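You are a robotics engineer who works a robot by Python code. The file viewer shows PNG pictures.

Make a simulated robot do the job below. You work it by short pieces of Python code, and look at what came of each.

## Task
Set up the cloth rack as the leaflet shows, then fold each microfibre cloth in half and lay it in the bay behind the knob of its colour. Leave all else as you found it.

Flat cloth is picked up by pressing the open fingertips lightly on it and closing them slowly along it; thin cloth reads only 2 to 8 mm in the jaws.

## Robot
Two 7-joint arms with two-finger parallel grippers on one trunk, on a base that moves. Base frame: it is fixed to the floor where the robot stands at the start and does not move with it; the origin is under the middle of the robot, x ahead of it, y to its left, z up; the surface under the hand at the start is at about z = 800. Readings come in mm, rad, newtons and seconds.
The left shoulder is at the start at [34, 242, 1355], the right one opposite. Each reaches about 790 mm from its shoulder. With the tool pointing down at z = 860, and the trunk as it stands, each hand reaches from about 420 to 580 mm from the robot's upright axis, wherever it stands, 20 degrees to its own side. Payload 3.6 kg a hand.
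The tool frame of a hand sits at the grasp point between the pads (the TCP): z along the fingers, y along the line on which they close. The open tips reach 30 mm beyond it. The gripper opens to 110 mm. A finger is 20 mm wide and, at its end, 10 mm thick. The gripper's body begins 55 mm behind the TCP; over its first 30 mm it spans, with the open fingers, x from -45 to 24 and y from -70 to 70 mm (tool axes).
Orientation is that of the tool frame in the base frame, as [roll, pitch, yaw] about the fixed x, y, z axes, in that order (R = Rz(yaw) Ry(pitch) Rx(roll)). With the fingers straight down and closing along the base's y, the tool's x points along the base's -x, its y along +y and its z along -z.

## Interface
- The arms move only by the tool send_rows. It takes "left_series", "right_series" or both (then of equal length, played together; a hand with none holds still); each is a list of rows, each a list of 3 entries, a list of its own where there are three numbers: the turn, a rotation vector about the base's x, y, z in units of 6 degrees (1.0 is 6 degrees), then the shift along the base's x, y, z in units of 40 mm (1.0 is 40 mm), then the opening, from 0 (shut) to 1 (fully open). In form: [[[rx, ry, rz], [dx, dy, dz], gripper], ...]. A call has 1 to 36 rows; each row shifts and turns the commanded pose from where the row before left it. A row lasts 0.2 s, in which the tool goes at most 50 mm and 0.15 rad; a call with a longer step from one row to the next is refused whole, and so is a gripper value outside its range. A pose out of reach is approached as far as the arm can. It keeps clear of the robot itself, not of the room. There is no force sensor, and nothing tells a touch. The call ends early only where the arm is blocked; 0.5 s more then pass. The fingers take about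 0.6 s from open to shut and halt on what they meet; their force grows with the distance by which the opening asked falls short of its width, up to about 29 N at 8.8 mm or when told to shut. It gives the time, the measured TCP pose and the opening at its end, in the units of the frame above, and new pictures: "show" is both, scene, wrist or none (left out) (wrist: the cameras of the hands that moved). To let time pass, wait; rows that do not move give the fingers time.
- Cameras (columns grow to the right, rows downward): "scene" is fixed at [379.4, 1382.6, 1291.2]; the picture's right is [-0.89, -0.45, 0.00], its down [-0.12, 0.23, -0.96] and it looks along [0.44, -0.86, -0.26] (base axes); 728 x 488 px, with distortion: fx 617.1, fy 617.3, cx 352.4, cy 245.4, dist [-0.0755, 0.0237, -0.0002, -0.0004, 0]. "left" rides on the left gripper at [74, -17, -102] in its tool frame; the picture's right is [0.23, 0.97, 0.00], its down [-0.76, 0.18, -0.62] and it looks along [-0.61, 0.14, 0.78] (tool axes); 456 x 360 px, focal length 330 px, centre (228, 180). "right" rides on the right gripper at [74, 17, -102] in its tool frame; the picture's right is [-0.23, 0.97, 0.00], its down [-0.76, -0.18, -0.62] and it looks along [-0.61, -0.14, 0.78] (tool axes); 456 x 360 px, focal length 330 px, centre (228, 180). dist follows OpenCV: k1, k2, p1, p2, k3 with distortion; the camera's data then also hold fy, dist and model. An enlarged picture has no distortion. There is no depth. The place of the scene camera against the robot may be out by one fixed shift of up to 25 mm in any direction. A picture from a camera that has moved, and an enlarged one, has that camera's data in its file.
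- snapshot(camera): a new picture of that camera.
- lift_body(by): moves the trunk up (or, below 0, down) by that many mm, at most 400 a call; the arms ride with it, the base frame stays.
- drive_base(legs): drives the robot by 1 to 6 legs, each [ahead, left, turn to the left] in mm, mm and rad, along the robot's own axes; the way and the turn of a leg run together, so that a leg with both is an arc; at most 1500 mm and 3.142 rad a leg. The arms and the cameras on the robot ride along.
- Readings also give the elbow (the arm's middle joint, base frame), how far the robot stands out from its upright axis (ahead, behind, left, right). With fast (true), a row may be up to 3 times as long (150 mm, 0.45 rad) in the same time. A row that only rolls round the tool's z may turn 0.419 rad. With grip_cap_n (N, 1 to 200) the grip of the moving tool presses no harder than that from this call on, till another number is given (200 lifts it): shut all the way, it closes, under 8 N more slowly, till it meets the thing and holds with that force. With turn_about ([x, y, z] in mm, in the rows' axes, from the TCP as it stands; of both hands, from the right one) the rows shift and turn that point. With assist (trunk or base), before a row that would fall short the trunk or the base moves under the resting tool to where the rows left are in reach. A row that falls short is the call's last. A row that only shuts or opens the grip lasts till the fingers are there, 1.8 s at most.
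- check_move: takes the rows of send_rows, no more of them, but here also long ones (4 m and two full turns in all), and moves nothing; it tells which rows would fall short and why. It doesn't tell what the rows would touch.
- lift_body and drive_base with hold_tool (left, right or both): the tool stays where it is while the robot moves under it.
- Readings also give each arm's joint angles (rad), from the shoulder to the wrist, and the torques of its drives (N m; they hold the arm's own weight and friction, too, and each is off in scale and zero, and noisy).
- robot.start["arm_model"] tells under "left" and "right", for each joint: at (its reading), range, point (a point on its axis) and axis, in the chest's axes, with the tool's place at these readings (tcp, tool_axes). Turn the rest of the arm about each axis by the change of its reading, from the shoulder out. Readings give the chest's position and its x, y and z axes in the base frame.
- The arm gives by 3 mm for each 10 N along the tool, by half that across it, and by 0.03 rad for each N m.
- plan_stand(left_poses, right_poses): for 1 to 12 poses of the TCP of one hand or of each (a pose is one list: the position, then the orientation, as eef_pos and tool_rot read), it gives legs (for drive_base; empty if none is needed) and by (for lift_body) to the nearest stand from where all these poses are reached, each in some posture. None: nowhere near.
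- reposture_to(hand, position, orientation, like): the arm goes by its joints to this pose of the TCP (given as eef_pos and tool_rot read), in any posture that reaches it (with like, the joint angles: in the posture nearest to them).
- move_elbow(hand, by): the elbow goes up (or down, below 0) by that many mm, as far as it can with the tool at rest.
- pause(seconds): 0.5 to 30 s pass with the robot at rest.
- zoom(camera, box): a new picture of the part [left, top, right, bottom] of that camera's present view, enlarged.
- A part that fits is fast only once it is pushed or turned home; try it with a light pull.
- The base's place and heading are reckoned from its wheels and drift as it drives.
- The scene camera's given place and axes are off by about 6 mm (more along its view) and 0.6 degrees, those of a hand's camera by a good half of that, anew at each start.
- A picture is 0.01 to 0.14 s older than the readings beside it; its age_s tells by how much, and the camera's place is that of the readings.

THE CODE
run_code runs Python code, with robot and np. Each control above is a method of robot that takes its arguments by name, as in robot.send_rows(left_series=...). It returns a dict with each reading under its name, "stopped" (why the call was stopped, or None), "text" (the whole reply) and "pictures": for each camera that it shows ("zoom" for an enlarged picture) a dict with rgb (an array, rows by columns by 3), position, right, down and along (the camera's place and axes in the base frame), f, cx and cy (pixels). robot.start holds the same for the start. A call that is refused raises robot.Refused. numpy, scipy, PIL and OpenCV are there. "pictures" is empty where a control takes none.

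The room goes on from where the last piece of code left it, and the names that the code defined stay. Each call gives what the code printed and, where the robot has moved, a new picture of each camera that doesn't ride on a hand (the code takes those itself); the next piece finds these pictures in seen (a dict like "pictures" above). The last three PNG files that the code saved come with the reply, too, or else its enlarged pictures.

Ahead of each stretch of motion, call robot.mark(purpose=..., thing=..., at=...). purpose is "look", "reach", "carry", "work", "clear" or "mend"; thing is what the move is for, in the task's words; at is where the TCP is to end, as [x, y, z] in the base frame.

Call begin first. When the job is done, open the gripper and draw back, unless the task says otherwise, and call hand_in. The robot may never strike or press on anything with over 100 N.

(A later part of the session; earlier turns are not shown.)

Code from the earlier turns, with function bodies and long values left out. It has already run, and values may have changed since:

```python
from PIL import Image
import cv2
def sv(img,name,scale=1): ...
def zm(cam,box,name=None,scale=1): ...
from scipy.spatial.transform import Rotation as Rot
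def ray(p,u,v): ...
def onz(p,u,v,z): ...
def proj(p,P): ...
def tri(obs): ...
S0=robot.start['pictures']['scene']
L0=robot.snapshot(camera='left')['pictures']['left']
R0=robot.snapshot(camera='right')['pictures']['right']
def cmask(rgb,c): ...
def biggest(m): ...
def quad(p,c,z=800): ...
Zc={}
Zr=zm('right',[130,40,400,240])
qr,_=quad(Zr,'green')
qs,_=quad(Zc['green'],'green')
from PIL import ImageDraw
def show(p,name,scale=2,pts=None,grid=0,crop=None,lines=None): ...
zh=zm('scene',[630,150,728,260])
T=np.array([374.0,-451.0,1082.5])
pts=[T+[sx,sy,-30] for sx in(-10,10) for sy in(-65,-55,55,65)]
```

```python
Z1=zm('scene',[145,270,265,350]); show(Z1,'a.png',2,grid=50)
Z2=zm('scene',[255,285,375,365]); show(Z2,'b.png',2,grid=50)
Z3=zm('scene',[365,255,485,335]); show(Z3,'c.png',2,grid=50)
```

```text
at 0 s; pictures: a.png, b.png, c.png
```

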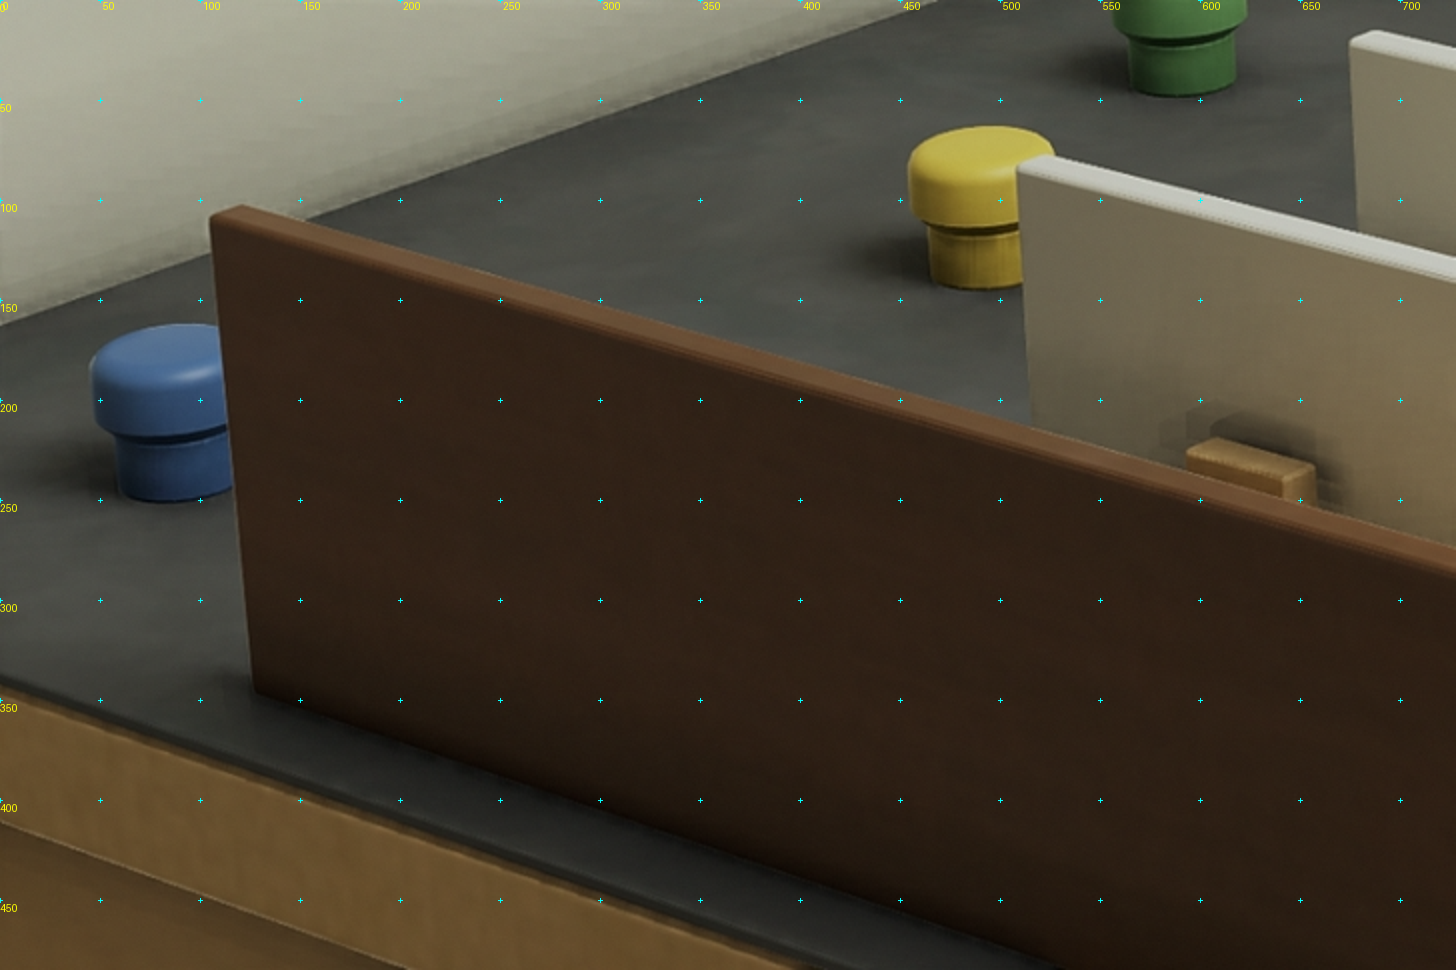

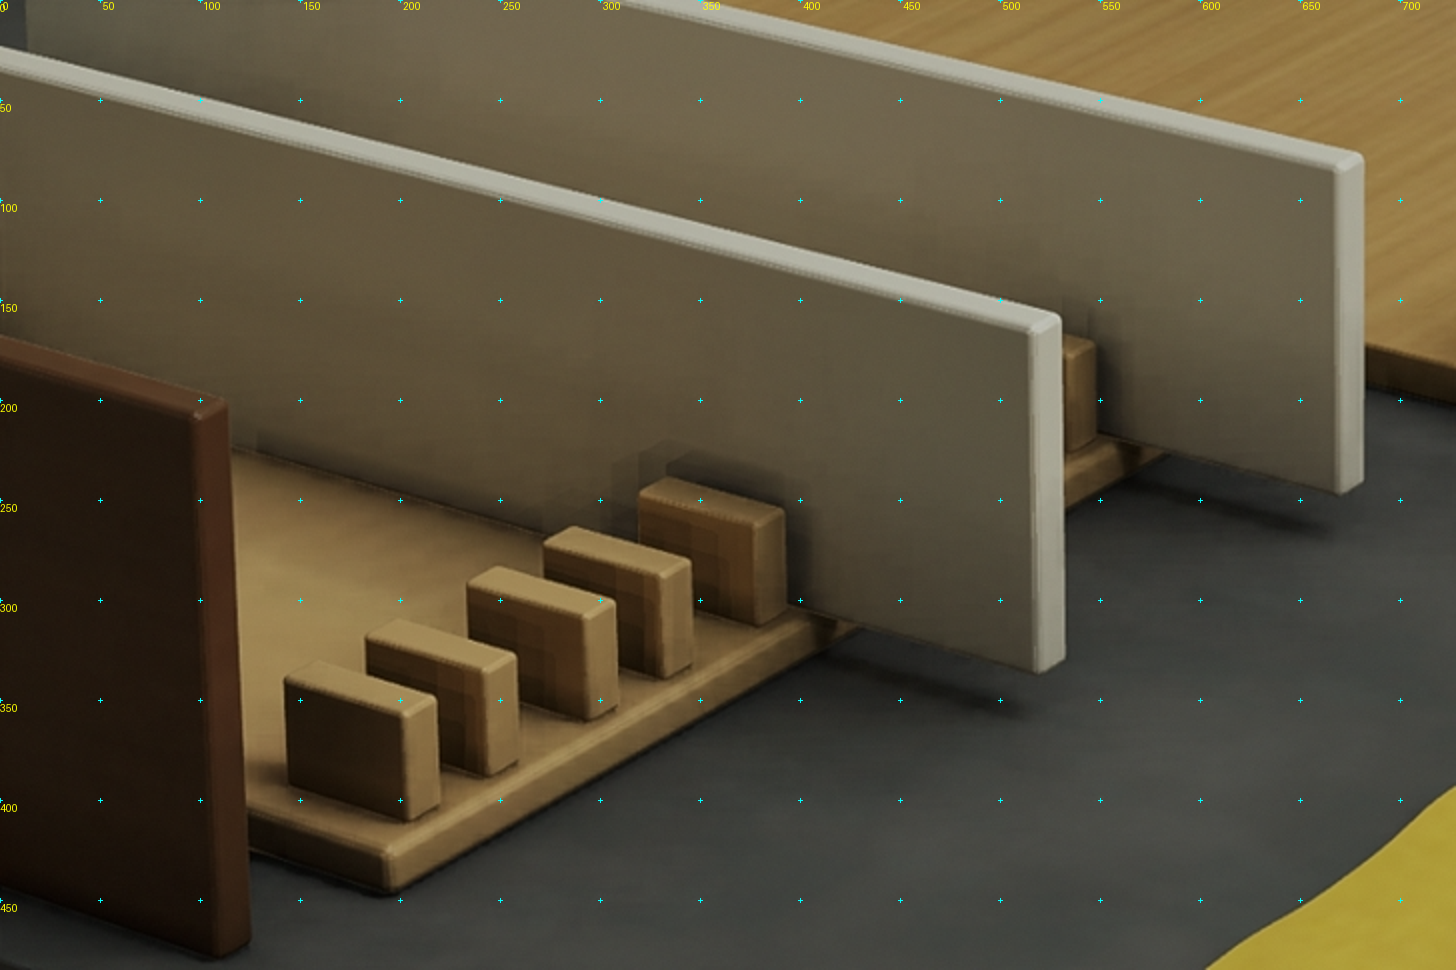

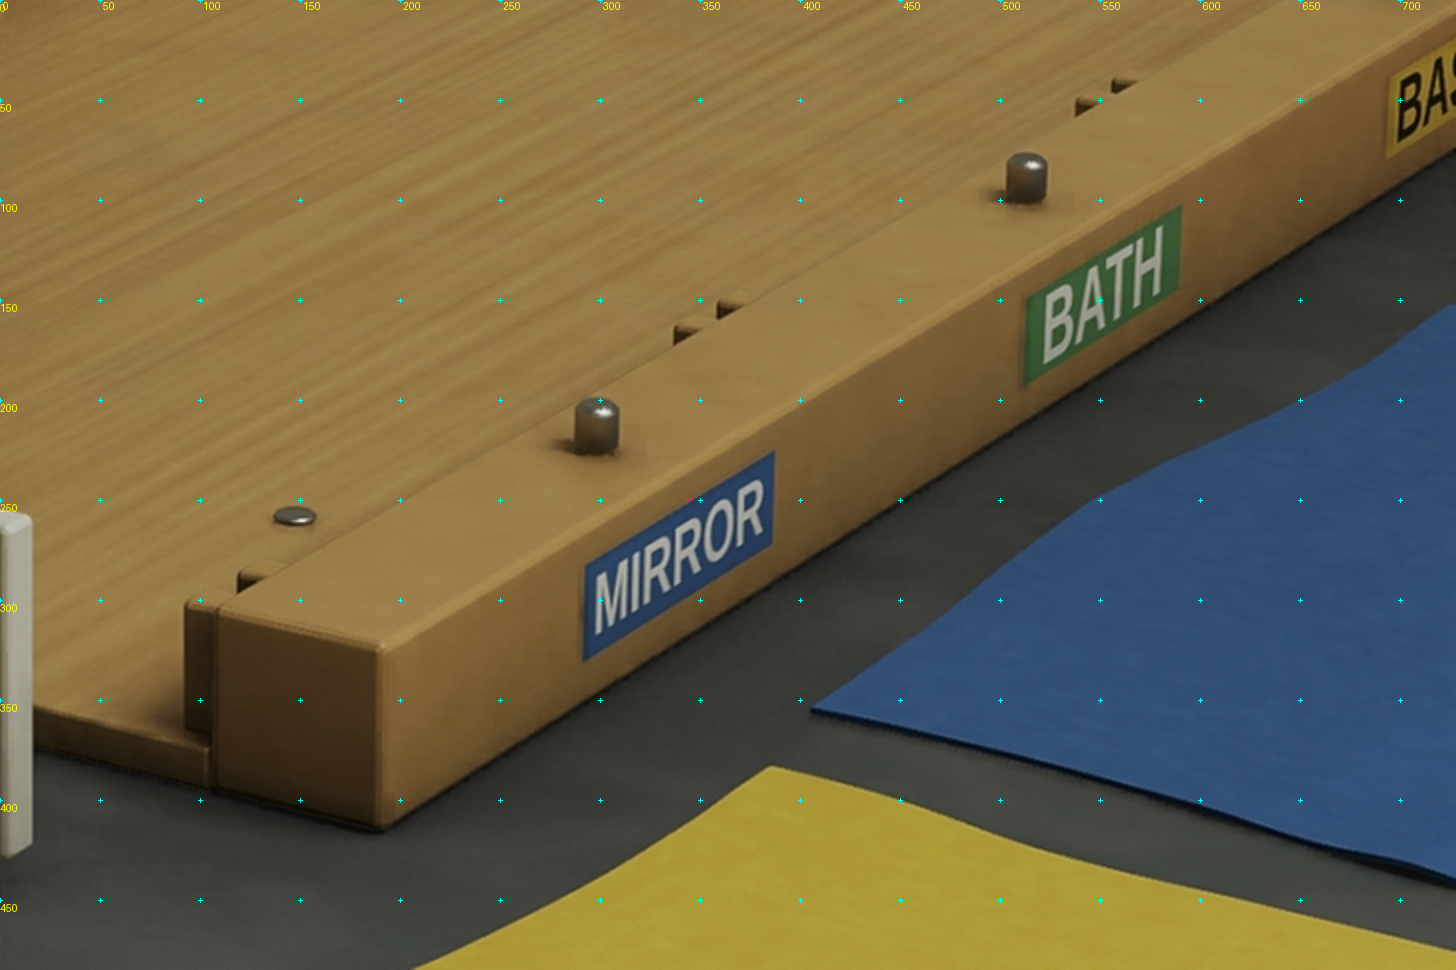

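```python
Z4=zm('scene',[225,230,345,310]); show(Z4,'a.png',2,grid=50)
Z5=zm('scene',[335,190,455,270]); show(Z5,'b.png',2,grid=50)
Z6=zm('scene',[425,192,545,272]); show(Z6,'c.png',2,grid=50)
```

```text
at 0 s; pictures: a.png, b.png, c.png
```

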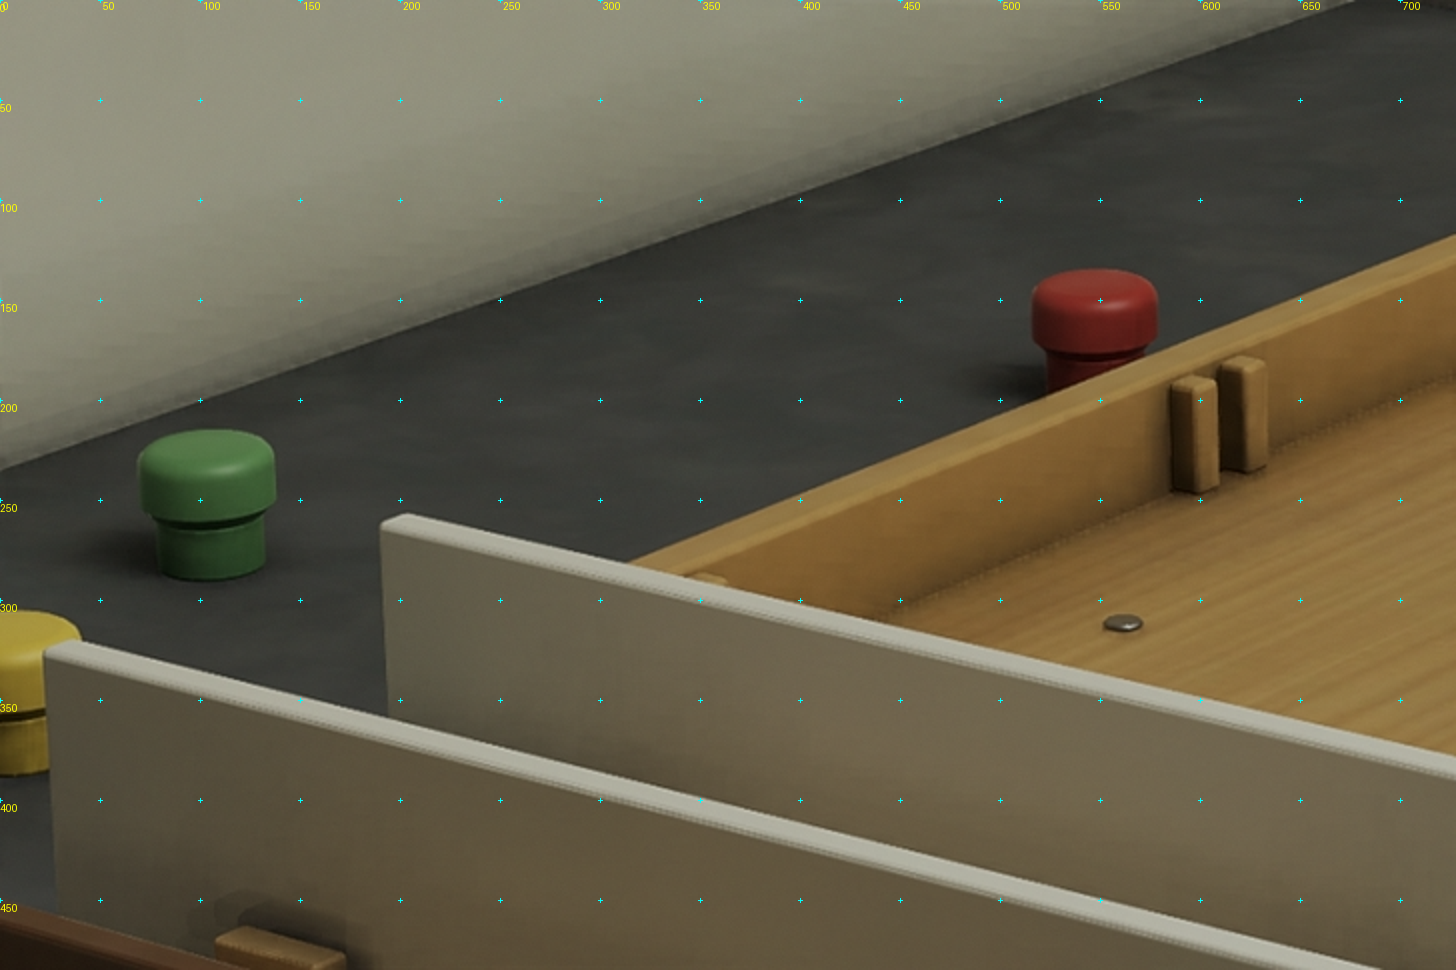

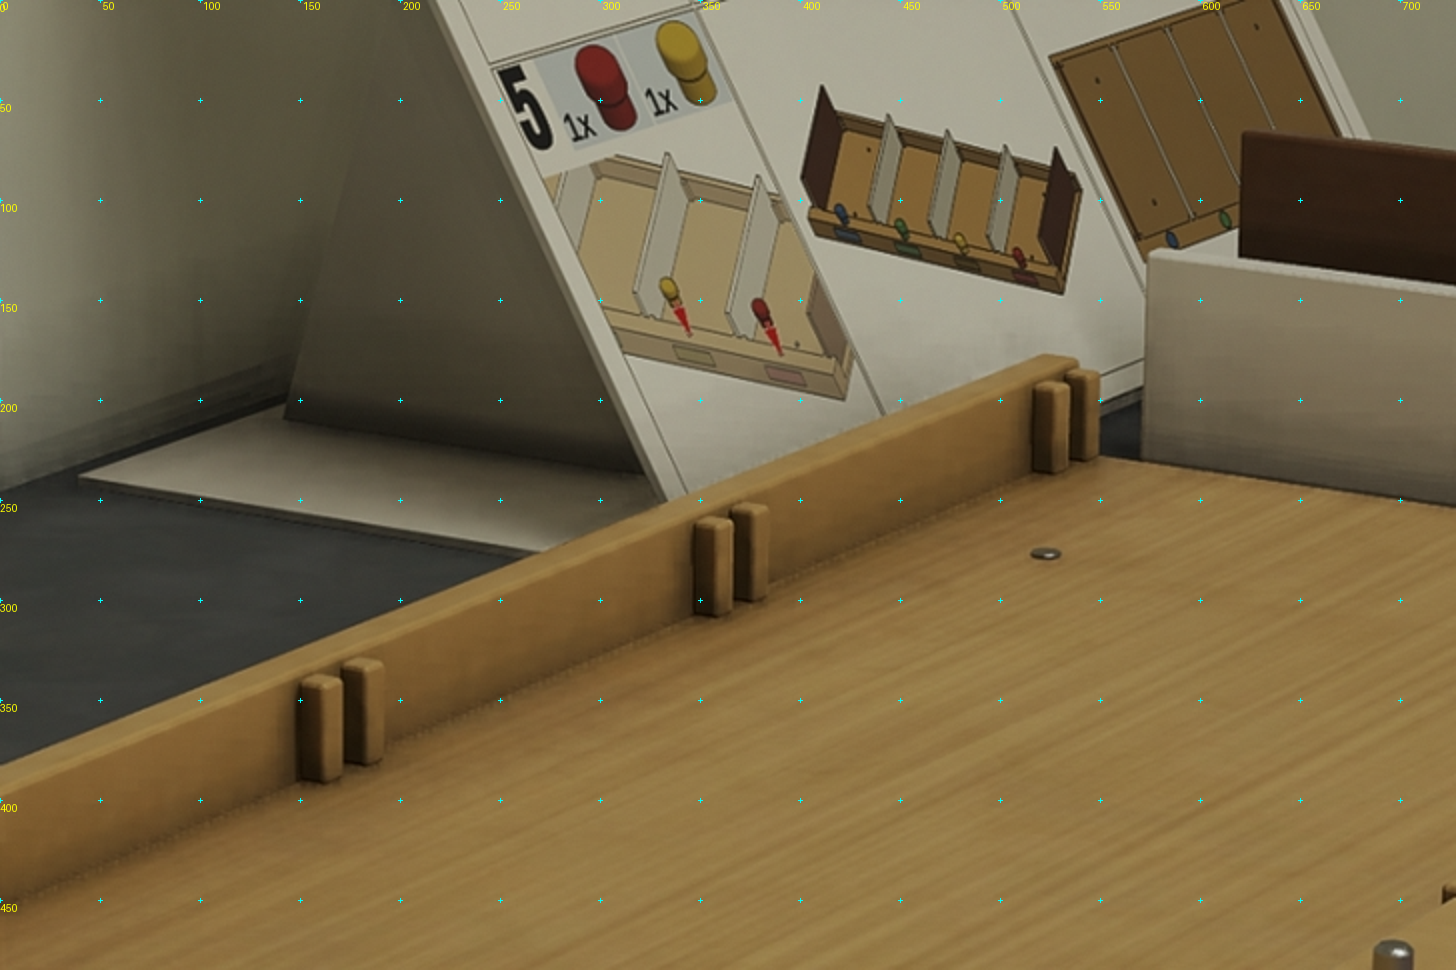

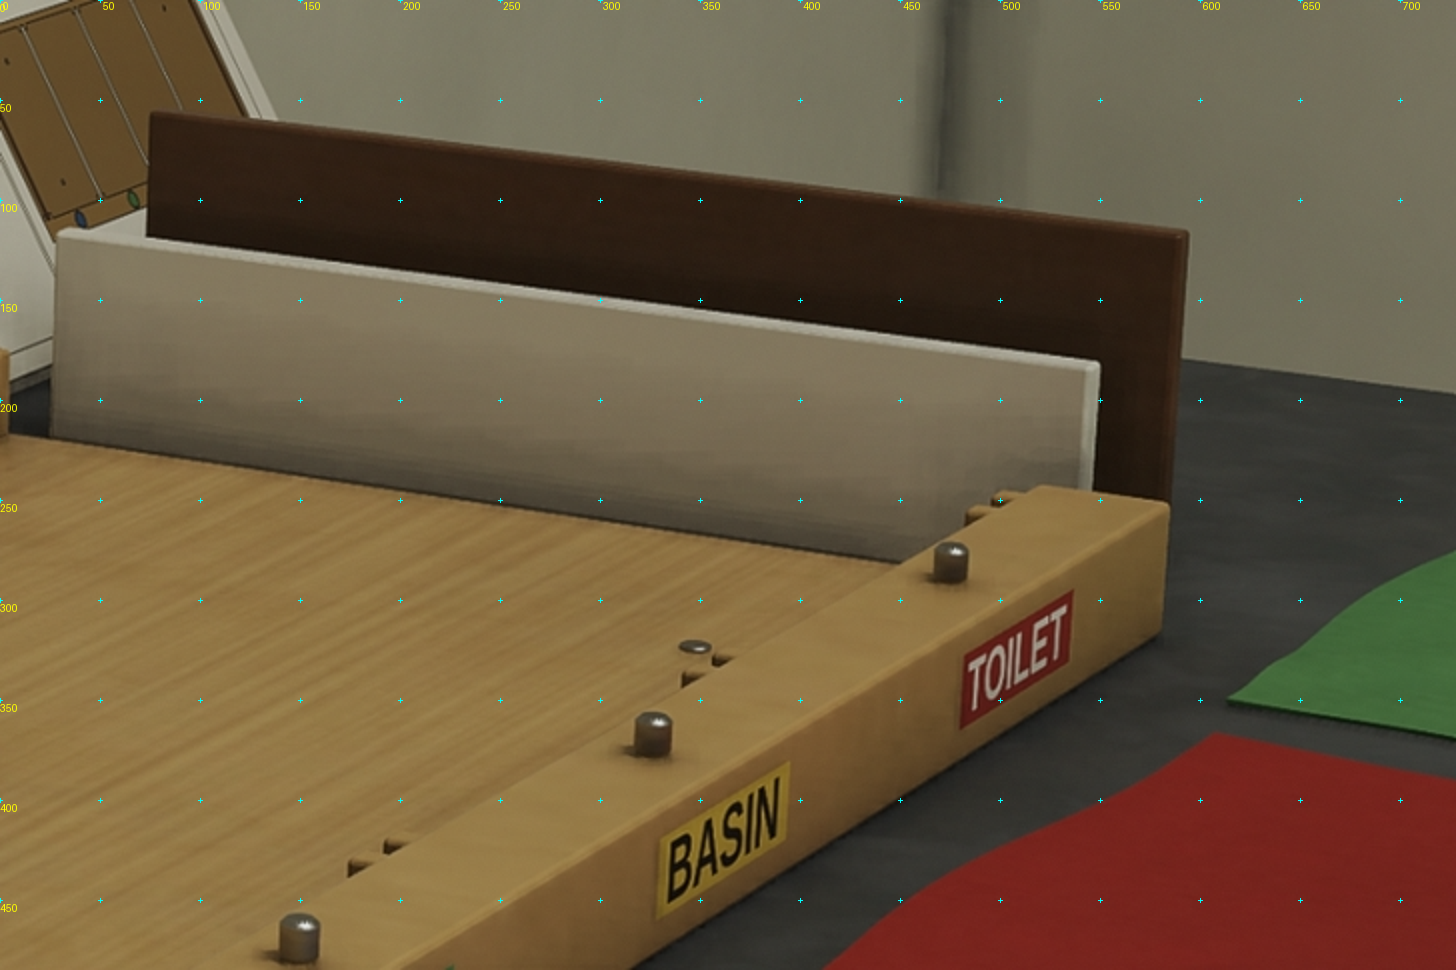

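```python
from scipy.optimize import least_squares
def Rrpy(r): return Rot.from_euler('xyz',r).as_matrix()
def Rz(a): c,s=np.cos(a),np.sin(a); return np.array([[c,-s,0],[s,c,0],[0,0,1.]])
PAR={}  # name -> [value, prior mean, prior sigma]
def par(n,v,s=1e3):
    if n not in PAR: PAR[n]=[float(v),float(v),float(s)]
def vals(): return {k:v[0] for k,v in PAR.items()}
for c,sp,sa,sr in(('scene',15,18,0.011),('left',3.5,8,0.006),('right',3.5,8,0.006)):
    par(c+'_tx',0,sp);par(c+'_ty',0,sp);par(c+'_tz',0,sa)
    for a in'xyz':par(c+'_r'+a,0,sr)
def tag(p,cam,stand=0): p['cam']=cam;p['stand']=stand;return p
def standT(V,s):
    if s==0 or ('s%d_x'%s) not in V: return np.eye(3),np.zeros(3)
    R=Rz(V['s%d_a'%s]); c=STANDC[s]
    return R, c+np.array([V['s%d_x'%s],V['s%d_y'%s],0])-R@c   # world = R*odo + t
STANDC={}
def corr(p,V=None,world=True):
    V=V or vals(); c=p['cam']
    B=np.array([p['right'],p['down'],p['along']],float).T
    U,_,Vt=np.linalg.svd(B);B=U@Vt
    pos=np.array(p['position'],float)+B@np.array([V[c+'_tx'],V[c+'_ty'],V[c+'_tz']])
    B=B@Rot.from_rotvec([V[c+'_rx'],V[c+'_ry'],V[c+'_rz']]).as_matrix()
    if c!='scene' and world:
        R,t=standT(V,p['stand']); pos=R@pos+t;B=R@B
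    q=dict(p);q.update(position=pos,right=B[:,0],down=B[:,1],along=B[:,2]);return q
OBS=[]
def ob(p,uv,fn,sig=1.0,scale=1,name=''):
    uv=(np.array(uv,float)+.5)/scale-.5
    OBS.append(dict(p=p,uv=uv,fn=fn,sig=sig,name=name))
def resid(V):
    cache={};out=[]
    for o in OBS:
        k=id(o['p'])
        if k not in cache: cache[k]=corr(o['p'],V)
        P=o['fn'](V)
        if isinstance(P,tuple): # line
            a,b=proj(cache[k],P[0]),proj(cache[k],P[1]);d=(b-a)/np.linalg.norm(b-a)
            e=o['uv']-a; out.append(np.array([d[0]*e[1]-d[1]*e[0],0])/o['sig'])
        else: out.append((proj(cache[k],P)-o['uv'])/o['sig'])
    return np.array(out)
def solve(verbose=2.5,only=None):
    global SD
    names=only or list(PAR);sc=np.array([min(PAR[n][2],10) for n in names]);base=vals()
    def f(x):
        V=dict(base);V.update(zip(names,x*sc))
        return np.r_[resid(V).ravel(),[(V[n]-PAR[n][1])/PAR[n][2] for n in names]]
    r=least_squares(f,np.array([PAR[n][0] for n in names])/sc,loss='soft_l1',f_scale=2.0,x_scale='jac')
    for n,x in zip(names,r.x*sc):PAR[n][0]=float(x)
    SD=dict(zip(names,np.sqrt(np.diag(np.linalg.pinv(r.jac.T@r.jac)))*sc))
    e=resid(vals());print('rms',np.sqrt((e**2).mean()))
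    for o,x in zip(OBS,e):
        if np.linalg.norm(x)>verbose:print('  big',o['name'],o['p']['cam'],x*o['sig'])
def pr(pref=''):
    print('; '.join('%s=%.4g±%.2g'%(n,PAR[n][0],SD.get(n,0)) if abs(PAR[n][0])<1 else '%s=%.1f±%.1f'%(n,PAR[n][0],SD.get(n,0)) for n in PAR if n.startswith(pref)))
for p in [S0,zh,Z1,Z2,Z3,Z4,Z5,Z6,*Zc.values()]: tag(p,'scene')
tag(L0,'left');tag(R0,'right');tag(Zr,'right')
par('zt',800,3)
# free points on the table
def fp(n,xy,dz=0):
    par(n+'_x',xy[0]);par(n+'_y',xy[1])
    return lambda V:np.array([V[n+'_x'],V[n+'_y'],V['zt']+dz])
CC={}
for c in Zc:
    q,_=quad(Zc[c],c)
    for i,(uv,w) in enumerate(q):
        CC[c,i]=fp('c%s%d'%(c,i),w,2); ob(Zc[c],uv,CC[c,i],2,name=c+str(i))
for i,(uv,w) in enumerate(qr): ob(Zr,uv,CC['green',i],1.5,name='g%d'%i)
ob(R0,(1211,147),CC['red',2],1,3,'r2');ob(R0,(1095,634),CC['red',1],1,3,'r1')
ob(L0,(615,566),CC['red',3],1,3,'r3');ob(L0,(693,573),CC['blue',2],1,3,'b2')
par('T_x',380);par('T_y',-640);par('T_a',-.127,.05);par('T_w',1300);par('T_d',850)
TP=lambda V,u,v,z=0:np.array([V['T_x'],V['T_y'],V['zt']+z])+Rz(V['T_a'])@np.array([u,v,0])
ob(R0,(215,167),lambda V:TP(V,0,0),1,3,'tc');ob(zh,(736,787),lambda V:TP(V,0,0),2,2,'tc')
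ob(S0,(979,889),lambda V:TP(V,0,V['T_w']),.7,2,'tc2');ob(S0,(208,623),lambda V:TP(V,V['T_d'],V['T_w']),.7,2,'tc3')
fe=lambda V:(TP(V,0,0),TP(V,0,900))
for uv in((0,291),(700,496),(1000,588)):ob(L0,uv,fe,1,3,'fe')
ob(R0,(1360,44),fe,1,3,'fe')
# fingers
TL=np.array([346.3,-25.3,973.2]);TR=np.array([374.0,-451.0,1082.5])
ob(zh,(896,882),lambda V:TL+[0,64.8,-30],3,2,'tipL')
ob(zh,(853,757),lambda V:TL+[10,-54.8,-30],5,2,'tipL2')
for p,T,g,uvs in((L0,TL,54.8,[(319,275),(319,388),(1043,425),(995,522)]),(R0,TR,55,[(338,408),(391,510),(1126,234),(1121,362)])):
    for uv,d in zip(uvs,([-10,-g,-30],[10,-g,-30],[-10,g,-30],[10,g,-30])): ob(p,uv,lambda V,P=T+np.array(d):P,2,3,'tip')
# rack
for n,v in dict(R_x=790,R_y=-70,R_W=620,R_dr=40,R_hr=40,R_hf=10,R_p=150,R_up=20,R_hp=10,R_ub=340,R_tb=10,R_su1=90,R_su2=290,R_sv=230,R_hrib=40,R_rv=8).items():par(n,v)
par('R_a',-.127,.05)
RP=lambda V,u,v,z=0:np.array([V['R_x'],V['R_y'],V['zt']+z])+Rz(V['R_a'])@np.array([u,v,0])
o2=lambda p,uv,fn,n='',s=2:ob(p,uv,fn,s,2,n)
o2(Z3,(385,832),lambda V:RP(V,0,V['R_W']/2,0));o2(Z3,(385,648),lambda V:RP(V,0,V['R_W']/2,V['R_hr']))
o2(Z3,(218,606),lambda V:RP(V,V['R_dr'],V['R_W']/2,V['R_hr']));o2(Z3,(214,788),lambda V:RP(V,V['R_dr'],V['R_W']/2,0));o2(Z3,(210,748),lambda V:RP(V,V['R_dr'],V['R_W']/2,V['R_hf']))
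o2(Z6,(1169,506),lambda V:RP(V,0,-V['R_W']/2,V['R_hr']));o2(Z6,(1162,635),lambda V:RP(V,0,-V['R_W']/2,0));o2(Z6,(1043,486),lambda V:RP(V,V['R_dr'],-V['R_W']/2,V['R_hr']))
PEG=lambda V,i,top=1:RP(V,V['R_up'],(1.5-i)*V['R_p'],V['R_hr']+top*V['R_hp'])
for p,i,b,t in((Z3,0,(597,447),(597,405)),(Z3,1,(1027,196),(1027,159)),(Z6,1,(299,955),(299,920)),(Z6,2,(653,750),(653,718)),(Z6,3,(951,577),(951,548))):
    o2(p,b,lambda V,i=i:PEG(V,i,0),'peg');o2(p,t,lambda V,i=i:PEG(V,i,1),'peg')
SCR=lambda V,back,s:RP(V,V['R_su2'] if back else V['R_su1'],s*V['R_sv'],V['R_hf']+1)
o2(Z3,(295,516),lambda V:SCR(V,0,1),'scr',1);o2(Z6,(695,647),lambda V:SCR(V,0,-1),'scr',1);o2(Z4,(1123,622),lambda V:SCR(V,1,1),'scr',1);o2(Z5,(1046,553),lambda V:SCR(V,1,-1),'scr',1)
o2(Z5,(1045,353),lambda V:RP(V,V['R_ub']+V['R_tb'],-V['R_W']/2,V['R_hr']));o2(Z5,(1078,358),lambda V:RP(V,V['R_ub'],-V['R_W']/2,V['R_hr']))
par('R_rd',8,1)
RIB=lambda V,k,s,back=1:RP(V,V['R_ub']-V['R_rd']/2 if back else V['R_dr']+V['R_rd']/2,(2-k)*V['R_p']+s*V['R_rv'],V['R_hrib'])
for p,k,a,b in((Z4,1,(1194,381),(1243,362)),(Z5,2,(321,680),(364,664)),(Z5,3,(714,522),(750,508)),(Z5,4,(1052,386),(1084,375))):
    o2(p,a,lambda V,k=k:RIB(V,k,1),'rib%d'%k);o2(p,b,lambda V,k=k:RIB(V,k,-1),'rib%d'%k)
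# panels
for n,v in dict(P_L=300,P_t=8,P_hD=90,P_hW=60,P_z0=8).items():par(n,v)
for n,xy in dict(DL=(1050,500),W1=(1020,400),W2=(1000,330),W3=(900,-450),DR=(880,-530)).items():
    par(n+'_x',xy[0]);par(n+'_y',xy[1]);par(n+'_a',-.127,.1)
def PP(V,n,a,b,top):
    h=V['P_hD'] if n[0]=='D' else V['P_hW']
    return np.array([V[n+'_x'],V[n+'_y'],V['zt']+V['P_z0']+top*h])+Rz(V[n+'_a'])@np.array([a*V['P_L']/2,b*V['P_t']/2,0])
for n,p,uv,abt in [('DL',Z1,(210,217),(1,1,1)),('DL',Z1,(242,205),(1,-1,1)),('DL',Z1,(256,692),(1,1,0)),('DL',Z2,(195,412),(-1,1,1)),('DL',Z2,(228,400),(-1,-1,1)),('DL',Z2,(218,960),(-1,1,0)),('DL',Z2,(250,943),(-1,-1,0)),
 ('W1',Z1,(1017,166),(1,1,1)),('W1',Z1,(1045,155),(1,-1,1)),('W1',Z2,(1032,329),(-1,1,1)),('W1',Z2,(1061,316),(-1,-1,1)),('W1',Z2,(1038,675),(-1,1,0)),('W1',Z2,(1065,659),(-1,-1,0)),
 ('W2',Z1,(1350,40),(1,1,1)),('W2',Z1,(1375,30),(1,-1,1)),('W2',Z2,(1338,167),(-1,1,1)),('W2',Z2,(1363,155),(-1,-1,1)),('W2',Z2,(1340,495),(-1,1,0)),('W2',Z2,(1363,481),(-1,-1,0)),
 ('W3',Z6,(57,234),(1,1,1)),('W3',Z6,(72,228),(1,-1,1)),('W3',Z6,(1086,368),(-1,1,1)),('W3',Z6,(1100,362),(-1,-1,1)),('DR',Z6,(150,114),(1,1,1)),('DR',Z6,(1177,237),(-1,1,1)),('DR',Z6,(1189,231),(-1,-1,1))]:
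    o2(p,uv,lambda V,n=n,abt=abt:PP(V,n,*abt),n)
PAR['P_z0'][2]=1
par('K_h',30)
KN=lambda V,c,top=1:np.array([V['K'+c+'_x'],V['K'+c+'_y'],V['zt']+top*V['K_h']])
for c in('blue','yellow','green','red'):par('K'+c+'_x',1250);par('K'+c+'_y',300)
o2(Z1,(175,485),lambda V:KN(V,'blue',0));o2(Z1,(170,352),lambda V:KN(V,'blue'));o2(Z1,(985,273),lambda V:KN(V,'yellow',0));o2(Z1,(982,150),lambda V:KN(V,'yellow'))
o2(Z4,(211,565),lambda V:KN(V,'green',0));o2(Z4,(207,450),lambda V:KN(V,'green'));o2(Z4,(1094,287),lambda V:KN(V,'red'))
solve();pr()
```

```text
rms 0.47099946436364487
scene_tx=2.8±5.9; scene_ty=9.5±2.2; scene_tz=10.2±9.6; scene_rx=-0.004122±0.0012; scene_ry=-0.003846±0.0029; scene_rz=0.003524±0.0016; left_tx=0.9716±1.1; left_ty=-4.1±1.0; left_tz=-0.2823±1.3; left_rx=-0.001803±0.0046; left_ry=-0.001693±0.0055; left_rz=0.002497±0.0035; right_tx=-5.6±0.9; right_ty=-1.4±0.8; right_tz=9.2±1.0; right_rx=-0.0009106±0.0042; right_ry=-0.001465±0.0048; right_rz=0.003129±0.0032; zt=798.2±1.4; cyellow0_x=817.7±4.2; cyellow0_y=520.4±5.2; cyellow1_x=778.2±3.6; cyellow1_y=265.5±4.6; cyellow2_x=533.7±2.2; cyellow2_y=301.7±4.3; cyellow3_x=574.3±2.7; cyellow3_y=555.5±5.0; cblue0_x=780.9±3.5; cblue0_y=235.4±4.2; cblue1_x=742.4±3.1; cblue1_y=-24.3±4.3; cblue2_x=496.5±1.5; cblue2_y=12.2±1.6; cblue3_x=536.4±2.0; cblue3_y=269.1±3.9; cred0_x=745.3±3.1; cred0_y=-53.2±3.9; cred1_x=706.1±2.7; cred1_y=-312.7±2.3; cred2_x=459.9±1.4; cred2_y=-277.0±1.9; cred3_x=499.4±1.5; cred3_y=-16.4±1.5; cgreen0_x=708.1±2.7; cgreen0_y=-343.4±2.2; cgreen1_x=667.9±2.9; cgreen1_y=-598.3±2.8; cgreen2_x=424.0±1.7; cgreen2_y=-563.9±2.0; cgreen3_x=462.6±1.4; cgreen3_y=-307.0±1.7; T_x=381.9±1.7; T_y=-640.3±2.5; T_a=-0.1284±0.0029; T_w=1297.6±6.6; T_d=871.2±7.9; R_x=782.4±3.1; R_y=-43.2±2.9; R_W=721.4±4.6; R_dr=32.9±0.7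; R_hr=33.4±0.6; R_hf=7.3±0.6; R_p=172.5±1.1; R_up=17.1±0.6; R_hp=8.1±0.5; R_ub=323.1±2.4; R_tb=10.9±1.4; R_su1=78.8±0.8; R_su2=278.1±2.1; R_sv=258.8±1.6; R_hrib=31.0±0.7; R_rv=8.6±0.6; R_a=-0.1266±0.0035; R_rd=8.4±1.0; P_L=282.7±2.6; P_t=6.8±0.4; P_hD=82.0±0.9; P_hW=57.2±0.6; P_z0=8.0±1.0; DL_x=1077.9±6.2; DL_y=567.1±5.6; DL_a=-0.1356±0.0046; W1_x=1021.0±5.5; W1_y=432.9±5.1; W1_a=-0.1186±0.0055; W2_x=1010.6±5.4; W2_y=349.6±4.9; W2_a=-0.1168±0.006; W3_x=897.3±4.1; W3_y=-419.4±5.8; W3_a=-0.1422±0.012; DR_x=887.7±4.1; DR_y=-463.9±6.2; DR_a=-0.1315±0.015; K_h=24.9±0.7; Kblue_x=1310.5±7.9; Kblue_y=473.8±5.6; Kyellow_x=1251.5±7.1; Kyellow_y=321.0±5.1; Kgreen_x=1288.9±7.3; Kgreen_y=209.4±5.0; Kred_x=1186.7±6.4; Kred_y=26.5±5.2
at 0 s; pictures: none, as the robot has not moved
```

```python
def PP(V,n,a,b,top):
    h=V['P_hD'] if n[0]=='D' else V['P_hW']
    z0=V['P_z0'] if n in('W1','W2') else 0
    return np.array([V[n+'_x'],V[n+'_y'],V['zt']+z0+top*h])+Rz(V[n+'_a'])@np.array([a*V['P_L']/2,b*V['P_t']/2,0])
PAR['P_z0'][2]=4
solve();pr('P_');pr('R_')
def uv_(P,V=None):
    V=V or vals(); return (Rz(-V['R_a'])@(np.array([P[0],P[1],0])-[V['R_x'],V['R_y'],0]))[:2]
V=vals()
for n in['DL','W1','W2','W3','DR']:print(n,uv_((V[n+'_x'],V[n+'_y'])),round(V[n+'_a']-V['R_a'],3))
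for n in['blue','yellow','green','red']:print(n,uv_(KN(V,n)),[uv_(CC[n,i](V)) for i in range(4)])
print(uv_(TP(V,0,0)),uv_(TP(V,V['T_d'],V['T_w'])))
a=V['R_a']
def pose(u,v,z,yaw=0): return list(RP(V,u,v,z))+[np.pi,0,np.pi+a+yaw]
for nm,L,R in[('DL',[pose(200,640,90),pose(178,345,90),pose(178,345,170)],None),('DL+W',[pose(200,640,90),pose(178,172,70),pose(178,0,70),pose(178,345,170)],None),
  ('blueK',[pose(460,580,35)],None),('redK',[pose(395,120,35)],None),('greenK',[pose(470,315,35)],None),('greenKR',None,[pose(470,315,35)]),('DR',None,[pose(160,-450,90),pose(178,-345,90)])]:
    kw={}
    if L:kw['left_poses']=L
    if R:kw['right_poses']=R
    r=robot.plan_stand(**kw);print(nm,r['text'])
```

```text
rms 0.38257663414895726
P_L=285.9±2.5; P_t=6.9±0.4; P_hD=83.9±0.8; P_hW=56.5±0.7; P_z0=9.1±2.0
R_x=783.1±3.1; R_y=-43.2±2.9; R_W=721.2±4.5; R_dr=33.0±0.7; R_hr=33.5±0.6; R_hf=7.3±0.6; R_p=172.5±1.1; R_up=17.0±0.6; R_hp=8.1±0.5; R_ub=323.6±2.4; R_tb=10.9±1.4; R_su1=78.9±0.8; R_su2=278.6±2.1; R_sv=258.8±1.6; R_hrib=31.1±0.7; R_rv=8.6±0.6; R_a=-0.1274±0.0035; R_rd=8.3±1.0
DL [229.1 631.6] -0.003
W1 [176.9 502.9] -0.001
W2 [177.1 418.9] 0.0
W3 [ 176.7 -393.8] 0.003
DR [ 169. -431.] 0.005
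blue [459.6 580. ] [array([-36.8, 276. ]), array([-42.1,  13.5]), array([-291.1,   18.6]), array([-284. ,  278.3])]
yellow [420.2 420.8] [array([-36.3, 563.7]), array([-43.2, 305.5]), array([-290.9,  310.4]), array([-282.7,  567.5])]
green [471.5 314.8] [array([ -35.9, -307.1]), array([ -43.4, -565.2]), array([-290. , -562.1]), array([-284.3, -302.2])]
red [392.9 120.3] [array([-35.6, -14.9]), array([ -41.7, -277. ]), array([-290.7, -272.8]), array([-284.6,   -9.5])]
[-322.  -643.2] [553.1 653.7]
DL legs: [[375.0, 300.0, 0.0], [0.0, 0.0, -0.524]]
by: -200.0
DL+W legs: [[375.0, 225.0, 0.0], [0.0, 0.0, -1.047]]
by: -200.0
blueK legs: [[975.0, 750.0, 0.0], [0.0, 0.0, -0.524]]
by: -200.0
redK legs: None
by: None
greenK legs: [[975.0, 750.0, 0.0], [0.0, 0.0, -1.571]]
by: -200.0
greenKR legs: [[900.0, 750.0, 0.0]]
by: -200.0
DR legs: [[375.0, -75.0, 0.0]]
by: -200.0
at 0 s; pictures: scene
```

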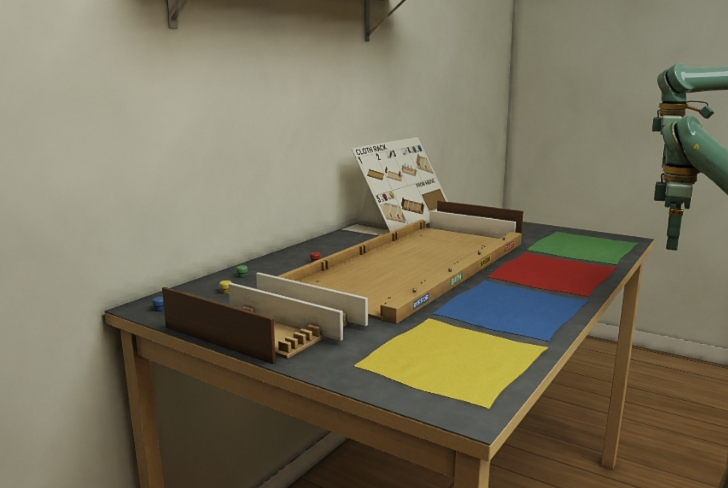

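```python
V=vals();a=V['R_a']
def Rtool(yaw=0,tilt=0,side=0):
    # fingers down, closing along v (turned by yaw); tilt>0: fingers point away from the robot
    return Rz(PAR['R_a'][0]+yaw)@Rot.from_euler('y',-tilt).as_matrix()@Rot.from_euler('x',side).as_matrix()@np.diag([-1.,1,-1])
def pose(u,v,z,yaw=0,tilt=0): return list(RP(vals(),u,v,z))+list(Rot.from_matrix(Rtool(yaw,tilt)).as_euler('xyz'))
def ps(nm,L=None,R=None):
    kw={}
    if L:kw['left_poses']=L
    if R:kw['right_poses']=R
    r=robot.plan_stand(**kw)
    s=''
    if r['legs']:
        s=str(uv_(r['legs'][0][:2]))
    print(nm,r['legs'],r['by'],s)
for t in(0,.3,.5):
    ps('all %.1f'%t,[pose(229,632,90,0,t),pose(178,345,90,0,t),pose(178,172,60,0,t)],[pose(169,-431,90,0,t),pose(178,-172,60,0,t)])
    ps('left %.1f'%t,[pose(229,632,90,0,t),pose(178,345,90,0,t),pose(178,0,60,0,t),pose(178,500,160,0,t)])
    ps('left2 %.1f'%t,[pose(229,632,90,0,t),pose(178,345,90,0,t),pose(178,172,60,0,t),pose(178,500,160,0,t)])
    ps('right %.1f'%t,None,[pose(169,-431,90,0,t),pose(178,-172,60,0,t),pose(178,-345,160,0,t)])
for t in(0.3,.5,.8,1.0):
    ps('red L %.1f'%t,[pose(393,120,40,0,t)])
    ps('green L %.1f'%t,[pose(471,315,40,0,t)])
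    ps('blue L %.1f'%t,[pose(460,580,40,0,t)])
    ps('red side %.1f'%t,[pose(393,120,40,-1.2,t)])
```

```text
all 0.0 None None 
left 0.0 [[375.0, 225.0, 0.0], [0.0, 0.0, -1.047]] -200.0 [-438.9  214.2]
left2 0.0 [[375.0, 375.0, 0.0], [0.0, 0.0, -1.047]] -200.0 [-457.9  363. ]
right 0.0 [[375.0, -75.0, 0.0]] -200.0 [-400.8  -83.4]
all 0.3 None None 
left 0.3 [[375.0, 225.0, 0.0], [0.0, 0.0, -1.047]] -200.0 [-438.9  214.2]
left2 0.3 [[375.0, 225.0, 0.0], [0.0, 0.0, -0.524]] -200.0 [-438.9  214.2]
right 0.3 [[375.0, 0.0, 0.0]] -200.0 [-410.3   -9. ]
all 0.5 [[375.0, 75.0, 0.0], [0.0, 0.0, -0.262]] -200.0 [-419.8   65.4]
left 0.5 [[375.0, 150.0, 0.0], [0.0, 0.0, -0.524]] -200.0 [-429.3  139.8]
left2 0.5 [[375.0, 225.0, 0.0], [0.0, 0.0, -0.524]] -200.0 [-438.9  214.2]
right 0.5 [[300.0, -75.0, 0.0]] -200.0 [-475.1  -92.9]
red L 0.3 [[375.0, 150.0, 0.0], [0.0, 0.0, -1.047]] -200.0 [-429.3  139.8]
green L 0.3 [[900.0, 750.0, 0.0], [0.0, 0.0, -1.571]] -200.0 [ 15.2 801.6]
blue L 0.3 [[900.0, 750.0, 0.0], [0.0, 0.0, -0.524]] -200.0 [ 15.2 801.6]
red side 0.3 None None 
red L 0.5 [[375.0, 150.0, 0.0], [0.0, 0.0, -1.047]] -200.0 [-429.3  139.8]
green L 0.5 [[900.0, 750.0, 0.0], [0.0, 0.0, -1.571]] -200.0 [ 15.2 801.6]
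blue L 0.5 [[900.0, 750.0, 0.0], [0.0, 0.0, -0.524]] -200.0 [ 15.2 801.6]
red side 0.5 [[375.0, 150.0, 0.0], [0.0, 0.0, -1.047]] -200.0 [-429.3  139.8]
red L 0.8 [[375.0, 150.0, 0.0], [0.0, 0.0, -1.047]] -200.0 [-429.3  139.8]
green L 0.8 [[375.0, 150.0, 0.0], [0.0, 0.0, -1.047]] -200.0 [-429.3  139.8]
blue L 0.8 [[900.0, 750.0, 0.0], [0.0, 0.0, -0.524]] -200.0 [ 15.2 801.6]
red side 0.8 [[375.0, 150.0, 0.0], [0.0, 0.0, -1.047]] -200.0 [-429.3  139.8]
red L 1.0 [[375.0, 150.0, 0.0], [0.0, 0.0, -1.047]] -200.0 [-429.3  139.8]
green L 1.0 [[375.0, 150.0, 0.0], [0.0, 0.0, -1.047]] -200.0 [-429.3  139.8]
blue L 1.0 [[900.0, 750.0, 0.0], [0.0, 0.0, -0.524]] -200.0 [ 15.2 801.6]
red side 1.0 [[375.0, 150.0, 0.0], [0.0, 0.0, -1.047]] -200.0 [-429.3  139.8]
at 0 s; pictures: scene
```

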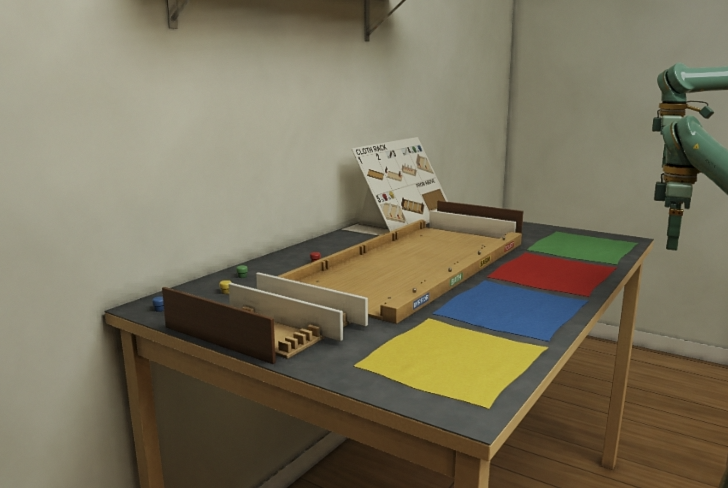

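```python
ST=dict(robot.start)
def upd(r,quiet=False):
    global ST
    ST=dict(ST);ST.update({k:v for k,v in r.items() if k not in('pictures',)})
    if not quiet:
        print('t',r.get('clock'),'stopped',r['stopped'])
        for h in('left','right'):
            print(h,ST[h+'_eef_pos'],ST[h+'_tool_rot'],'gap',ST[h+'_finger_gap'],'q',ST[h+'_joint angles'],'elbow',ST[h+'_elbow'])
        print('base',ST['robot x, y, heading'],'chest',ST['chest position'],ST['chest axes'][0],'out',ST['stands out'],ST['trunk travel left (down, up)'])
    return r
robot.mark(purpose='reach',thing='left dark end panel',at=[float(x) for x in RP(vals(),229,632,90)])
r=upd(robot.lift_body(by=-200,hold_tool='both'))
print(r['text'])
```

```text
t 0.5 stopped None
left [346.2, -25.4, 973.2] [3.141, -0.001, -3.141] gap 109.6 q [0.398, -0.141, -0.784, 1.63, 1.244, -2.613, 1.923] elbow [161.1, 177.9, 1077.3]
right [373.9, -451.0, 1082.4] [-3.14, -0.001, -3.14] gap 110.1 q [0.653, 1.358, -0.747, 1.854, 1.939, -1.817, 0.991] elbow [99.6, -545.7, 1297.1]
base [1.0, 0.2, -0.002] chest [15.2, -1.3, 1355.4] [0.9992, 0.0, -0.039] out [433.0, 270.0, 302.0, 611.0] [-469.0, 294.0]
clock: 0.5
left_eef_pos: [346.2, -25.4, 973.2]
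left_tool_rot: [3.141, -0.001, -3.141]
left_finger_gap: 109.6
left_joint angles: [0.398, -0.141, -0.784, 1.63, 1.244, -2.613, 1.923]
left_joint torques: [7.35, -5.34, 0.51, 6.08, -0.03, 0.08, 0.04]
left_elbow: [161.1, 177.9, 1077.3]
left hand out of reach, approached as far as the arm can: row 1
right_eef_pos: [373.9, -451.0, 1082.4]
right_tool_rot: [-3.14, -0.001, -3.14]
right_finger_gap: 110.1
right_joint angles: [0.653, 1.358, -0.747, 1.854, 1.939, -1.817, 0.991]
right_joint torques: [10.4, 10.7, 8.67, 0.36, 0.03, -0.06, -0.11]
right_elbow: [99.6, -545.7, 1297.1]
trunk travel left (down, up): [-469.0, 294.0]
robot x, y, heading: [1.0, 0.2, -0.002]
stands out: [433.0, 270.0, 302.0, 611.0]
chest position: [15.2, -1.3, 1355.4]
chest axes: [[0.9992, 0.0, -0.039], [0.0, 1.0, 0.0002], [0.039, -0.0002, 0.9992]]
at 1 s; pictures: scene
```

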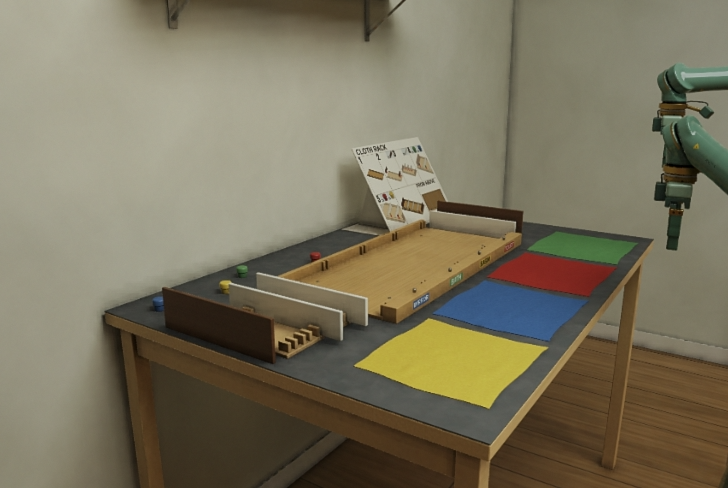

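```python
AM=robot.start['arm_model']
def fk_chest(h,q,full=False):
    m=AM[h];R=np.eye(3);t=np.zeros(3);pts=[];axs=[]
    for i in range(7):
        ax=np.array(m['axis'][i]);ax=ax/np.linalg.norm(ax);p=np.array(m['point'][i])
        pts.append(R@p+t);axs.append(R@ax)
        Ri=Rot.from_rotvec(ax*(q[i]-m['at'][i])).as_matrix()
        t=t+R@(p-Ri@p);R=R@Ri
    T=R@np.array(m['tcp'])+t;RT=R@np.array(m['tool_axes']).T
    return (T,RT,np.array(pts),np.array(axs)) if full else (T,RT)
def chest(st=None):
    st=st or ST; return np.array(st['chest position']),np.array(st['chest axes']).T
def fk(h,q,ch=None):
    c,Rc=ch or chest();T,R,pts,axs=fk_chest(h,q,True);return c+Rc@T,Rc@R,pts@Rc.T+c
for h in('left','right'):print(fk(h,ST[h+'_joint angles']))
def ik(h,P,R,q0,ch=None,w0=0.02,margin=0.05):
    c,Rc=ch or chest();Pc=Rc.T@(np.array(P)-c);Rt=Rc.T@R
    lo,hi=np.array(AM[h]['range']).T;lo=lo+margin;hi=hi-margin
    q0=np.array(q0,float)
    def f(q):
        T,RR=fk_chest(h,q);return np.r_[(T-Pc)/10,Rot.from_matrix(RR@Rt.T).as_rotvec()*30,w0*(q-q0)]
    def J(q):
        T,RR,pts,axs=fk_chest(h,q,True)
        return np.vstack([np.cross(axs,T-pts).T/10,axs.T*30,w0*np.eye(7)])
    r=least_squares(f,np.clip(q0,lo+1e-3,hi-1e-3),J,bounds=(lo,hi),max_nfev=60)
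    return r.x,float(np.linalg.norm(r.fun[:3])*10),float(np.linalg.norm(r.fun[3:6])/30)
np.set_printoptions(precision=2)
for h in('left','right'):
    T,R,pts,axs=fk_chest(h,AM[h]['at'],True)
    print(h,np.linalg.norm(pts[3]-pts[1]),np.linalg.norm(pts[5]-pts[3]),np.linalg.norm(T-pts[5]))
    print(fk_chest(h,np.zeros(7),True))
print(robot.check_move(left_series=[[[0,0,0],[200/40,300/40,100/40],1]])['text'])
print(robot.check_move(left_series=[[[0,0,0],[400/40,300/40,-100/40],1]])['text'])
print(robot.check_move(left_series=[[[0,0,0],[500/40,250/40,-100/40],1]])['text'])
```

```text
(array([347.4, -27.2, 973.4]), array([[-1.,  0., -0.],
       [ 0.,  1.,  0.],
       [ 0.,  0., -1.]]), array([[  34.8,  172.7, 1354.9],
       [  34.8,  240.7, 1354.9],
       [  67.3,  227.6, 1268.1],
       [ 161.7,  176.4, 1075.7],
       [ 228.8,  107.6, 1085.8],
       [ 347.5,  -27.4, 1163.3],
       [ 347.5,  -27.3, 1108.4]]))
(array([ 374.9, -451.4, 1082.5]), array([[-1., -0.,  0.],
       [-0.,  1., -0.],
       [-0., -0., -1.]]), array([[  34.8, -174.6, 1354.9],
       [  34.8, -242.7, 1354.9],
       [  46.1, -334.2, 1338.8],
       [ 101.4, -543.4, 1297.6],
       [ 196.6, -531.8, 1285.6],
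       [ 374.6, -451.3, 1272.5],
       [ 374.6, -451.3, 1217.5]]))
left 313.34429945349257 289.42482616389356 189.94035906041665
(array([  19.77,  241.74, -789.67]), array([[-1., -0.,  0.],
       [-0.,  1., -0.],
       [-0., -0., -1.]]), array([[  19.6 ,  174.  ,    0.2 ],
       [  19.61,  242.  ,    0.2 ],
       [  19.6 ,  241.98,  -93.38],
       [  48.84,  241.93, -311.78],
       [  19.68,  241.88, -403.95],
       [  19.72,  241.86, -599.73],
       [  19.72,  241.83, -654.67]]), array([[ 0.  , -1.  ,  0.  ],
       [ 1.  ,  0.  ,  0.  ],
       [-0.  ,  0.  ,  1.  ],
       [ 0.  , -1.  ,  0.  ],
       [-0.  ,  0.  ,  1.  ],
       [-0.  , -0.87,  0.5 ],
       [-0.  ,  0.  ,  1.  ]]))
right 313.29993616341517 289.44785368007143 190.0443632418494
(array([  19.95, -241.6 , -789.66]), array([[-1., -0.,  0.],
       [-0.,  1., -0.],
       [-0., -0., -1.]]), array([[  19.6 , -173.3 ,    0.3 ],
       [  19.59, -241.4 ,    0.3 ],
       [  19.6 , -241.48,  -93.28],
       [  48.89, -241.52, -311.63],
       [  19.74, -241.55, -403.78],
       [  19.8 , -241.57, -599.62],
       [  19.8 , -241.57, -654.66]]), array([[ 0.  , -1.  ,  0.  ],
       [-1.  ,  0.  , -0.  ],
       [ 0.  , -0.  , -1.  ],
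       [ 0.  , -1.  ,  0.  ],
       [ 0.  , -0.  , -1.  ],
       [ 0.  , -0.87, -0.5 ],
       [ 0.  , -0.  , -1.  ]]))
every row is in reach
left hand would fall short: row 1 (row 1: the arm is stretched; short by 217.0 mm and 0.0 rad; the last pose is in reach with the trunk moved by -400.0 mm; with assist the robot looks for a place from which the rows are in reach)
left hand would fall short: row 1 (row 1: the arm is stretched; short by 316.0 mm and 0.0 rad; no clear posture reaches the last pose from here; it does with the base 200.0 mm ahead and 0.0 to the left and the trunk moved by -300.0; with assist the robot looks for a place from which the rows are in reach)
at 1 s; pictures: scene
```

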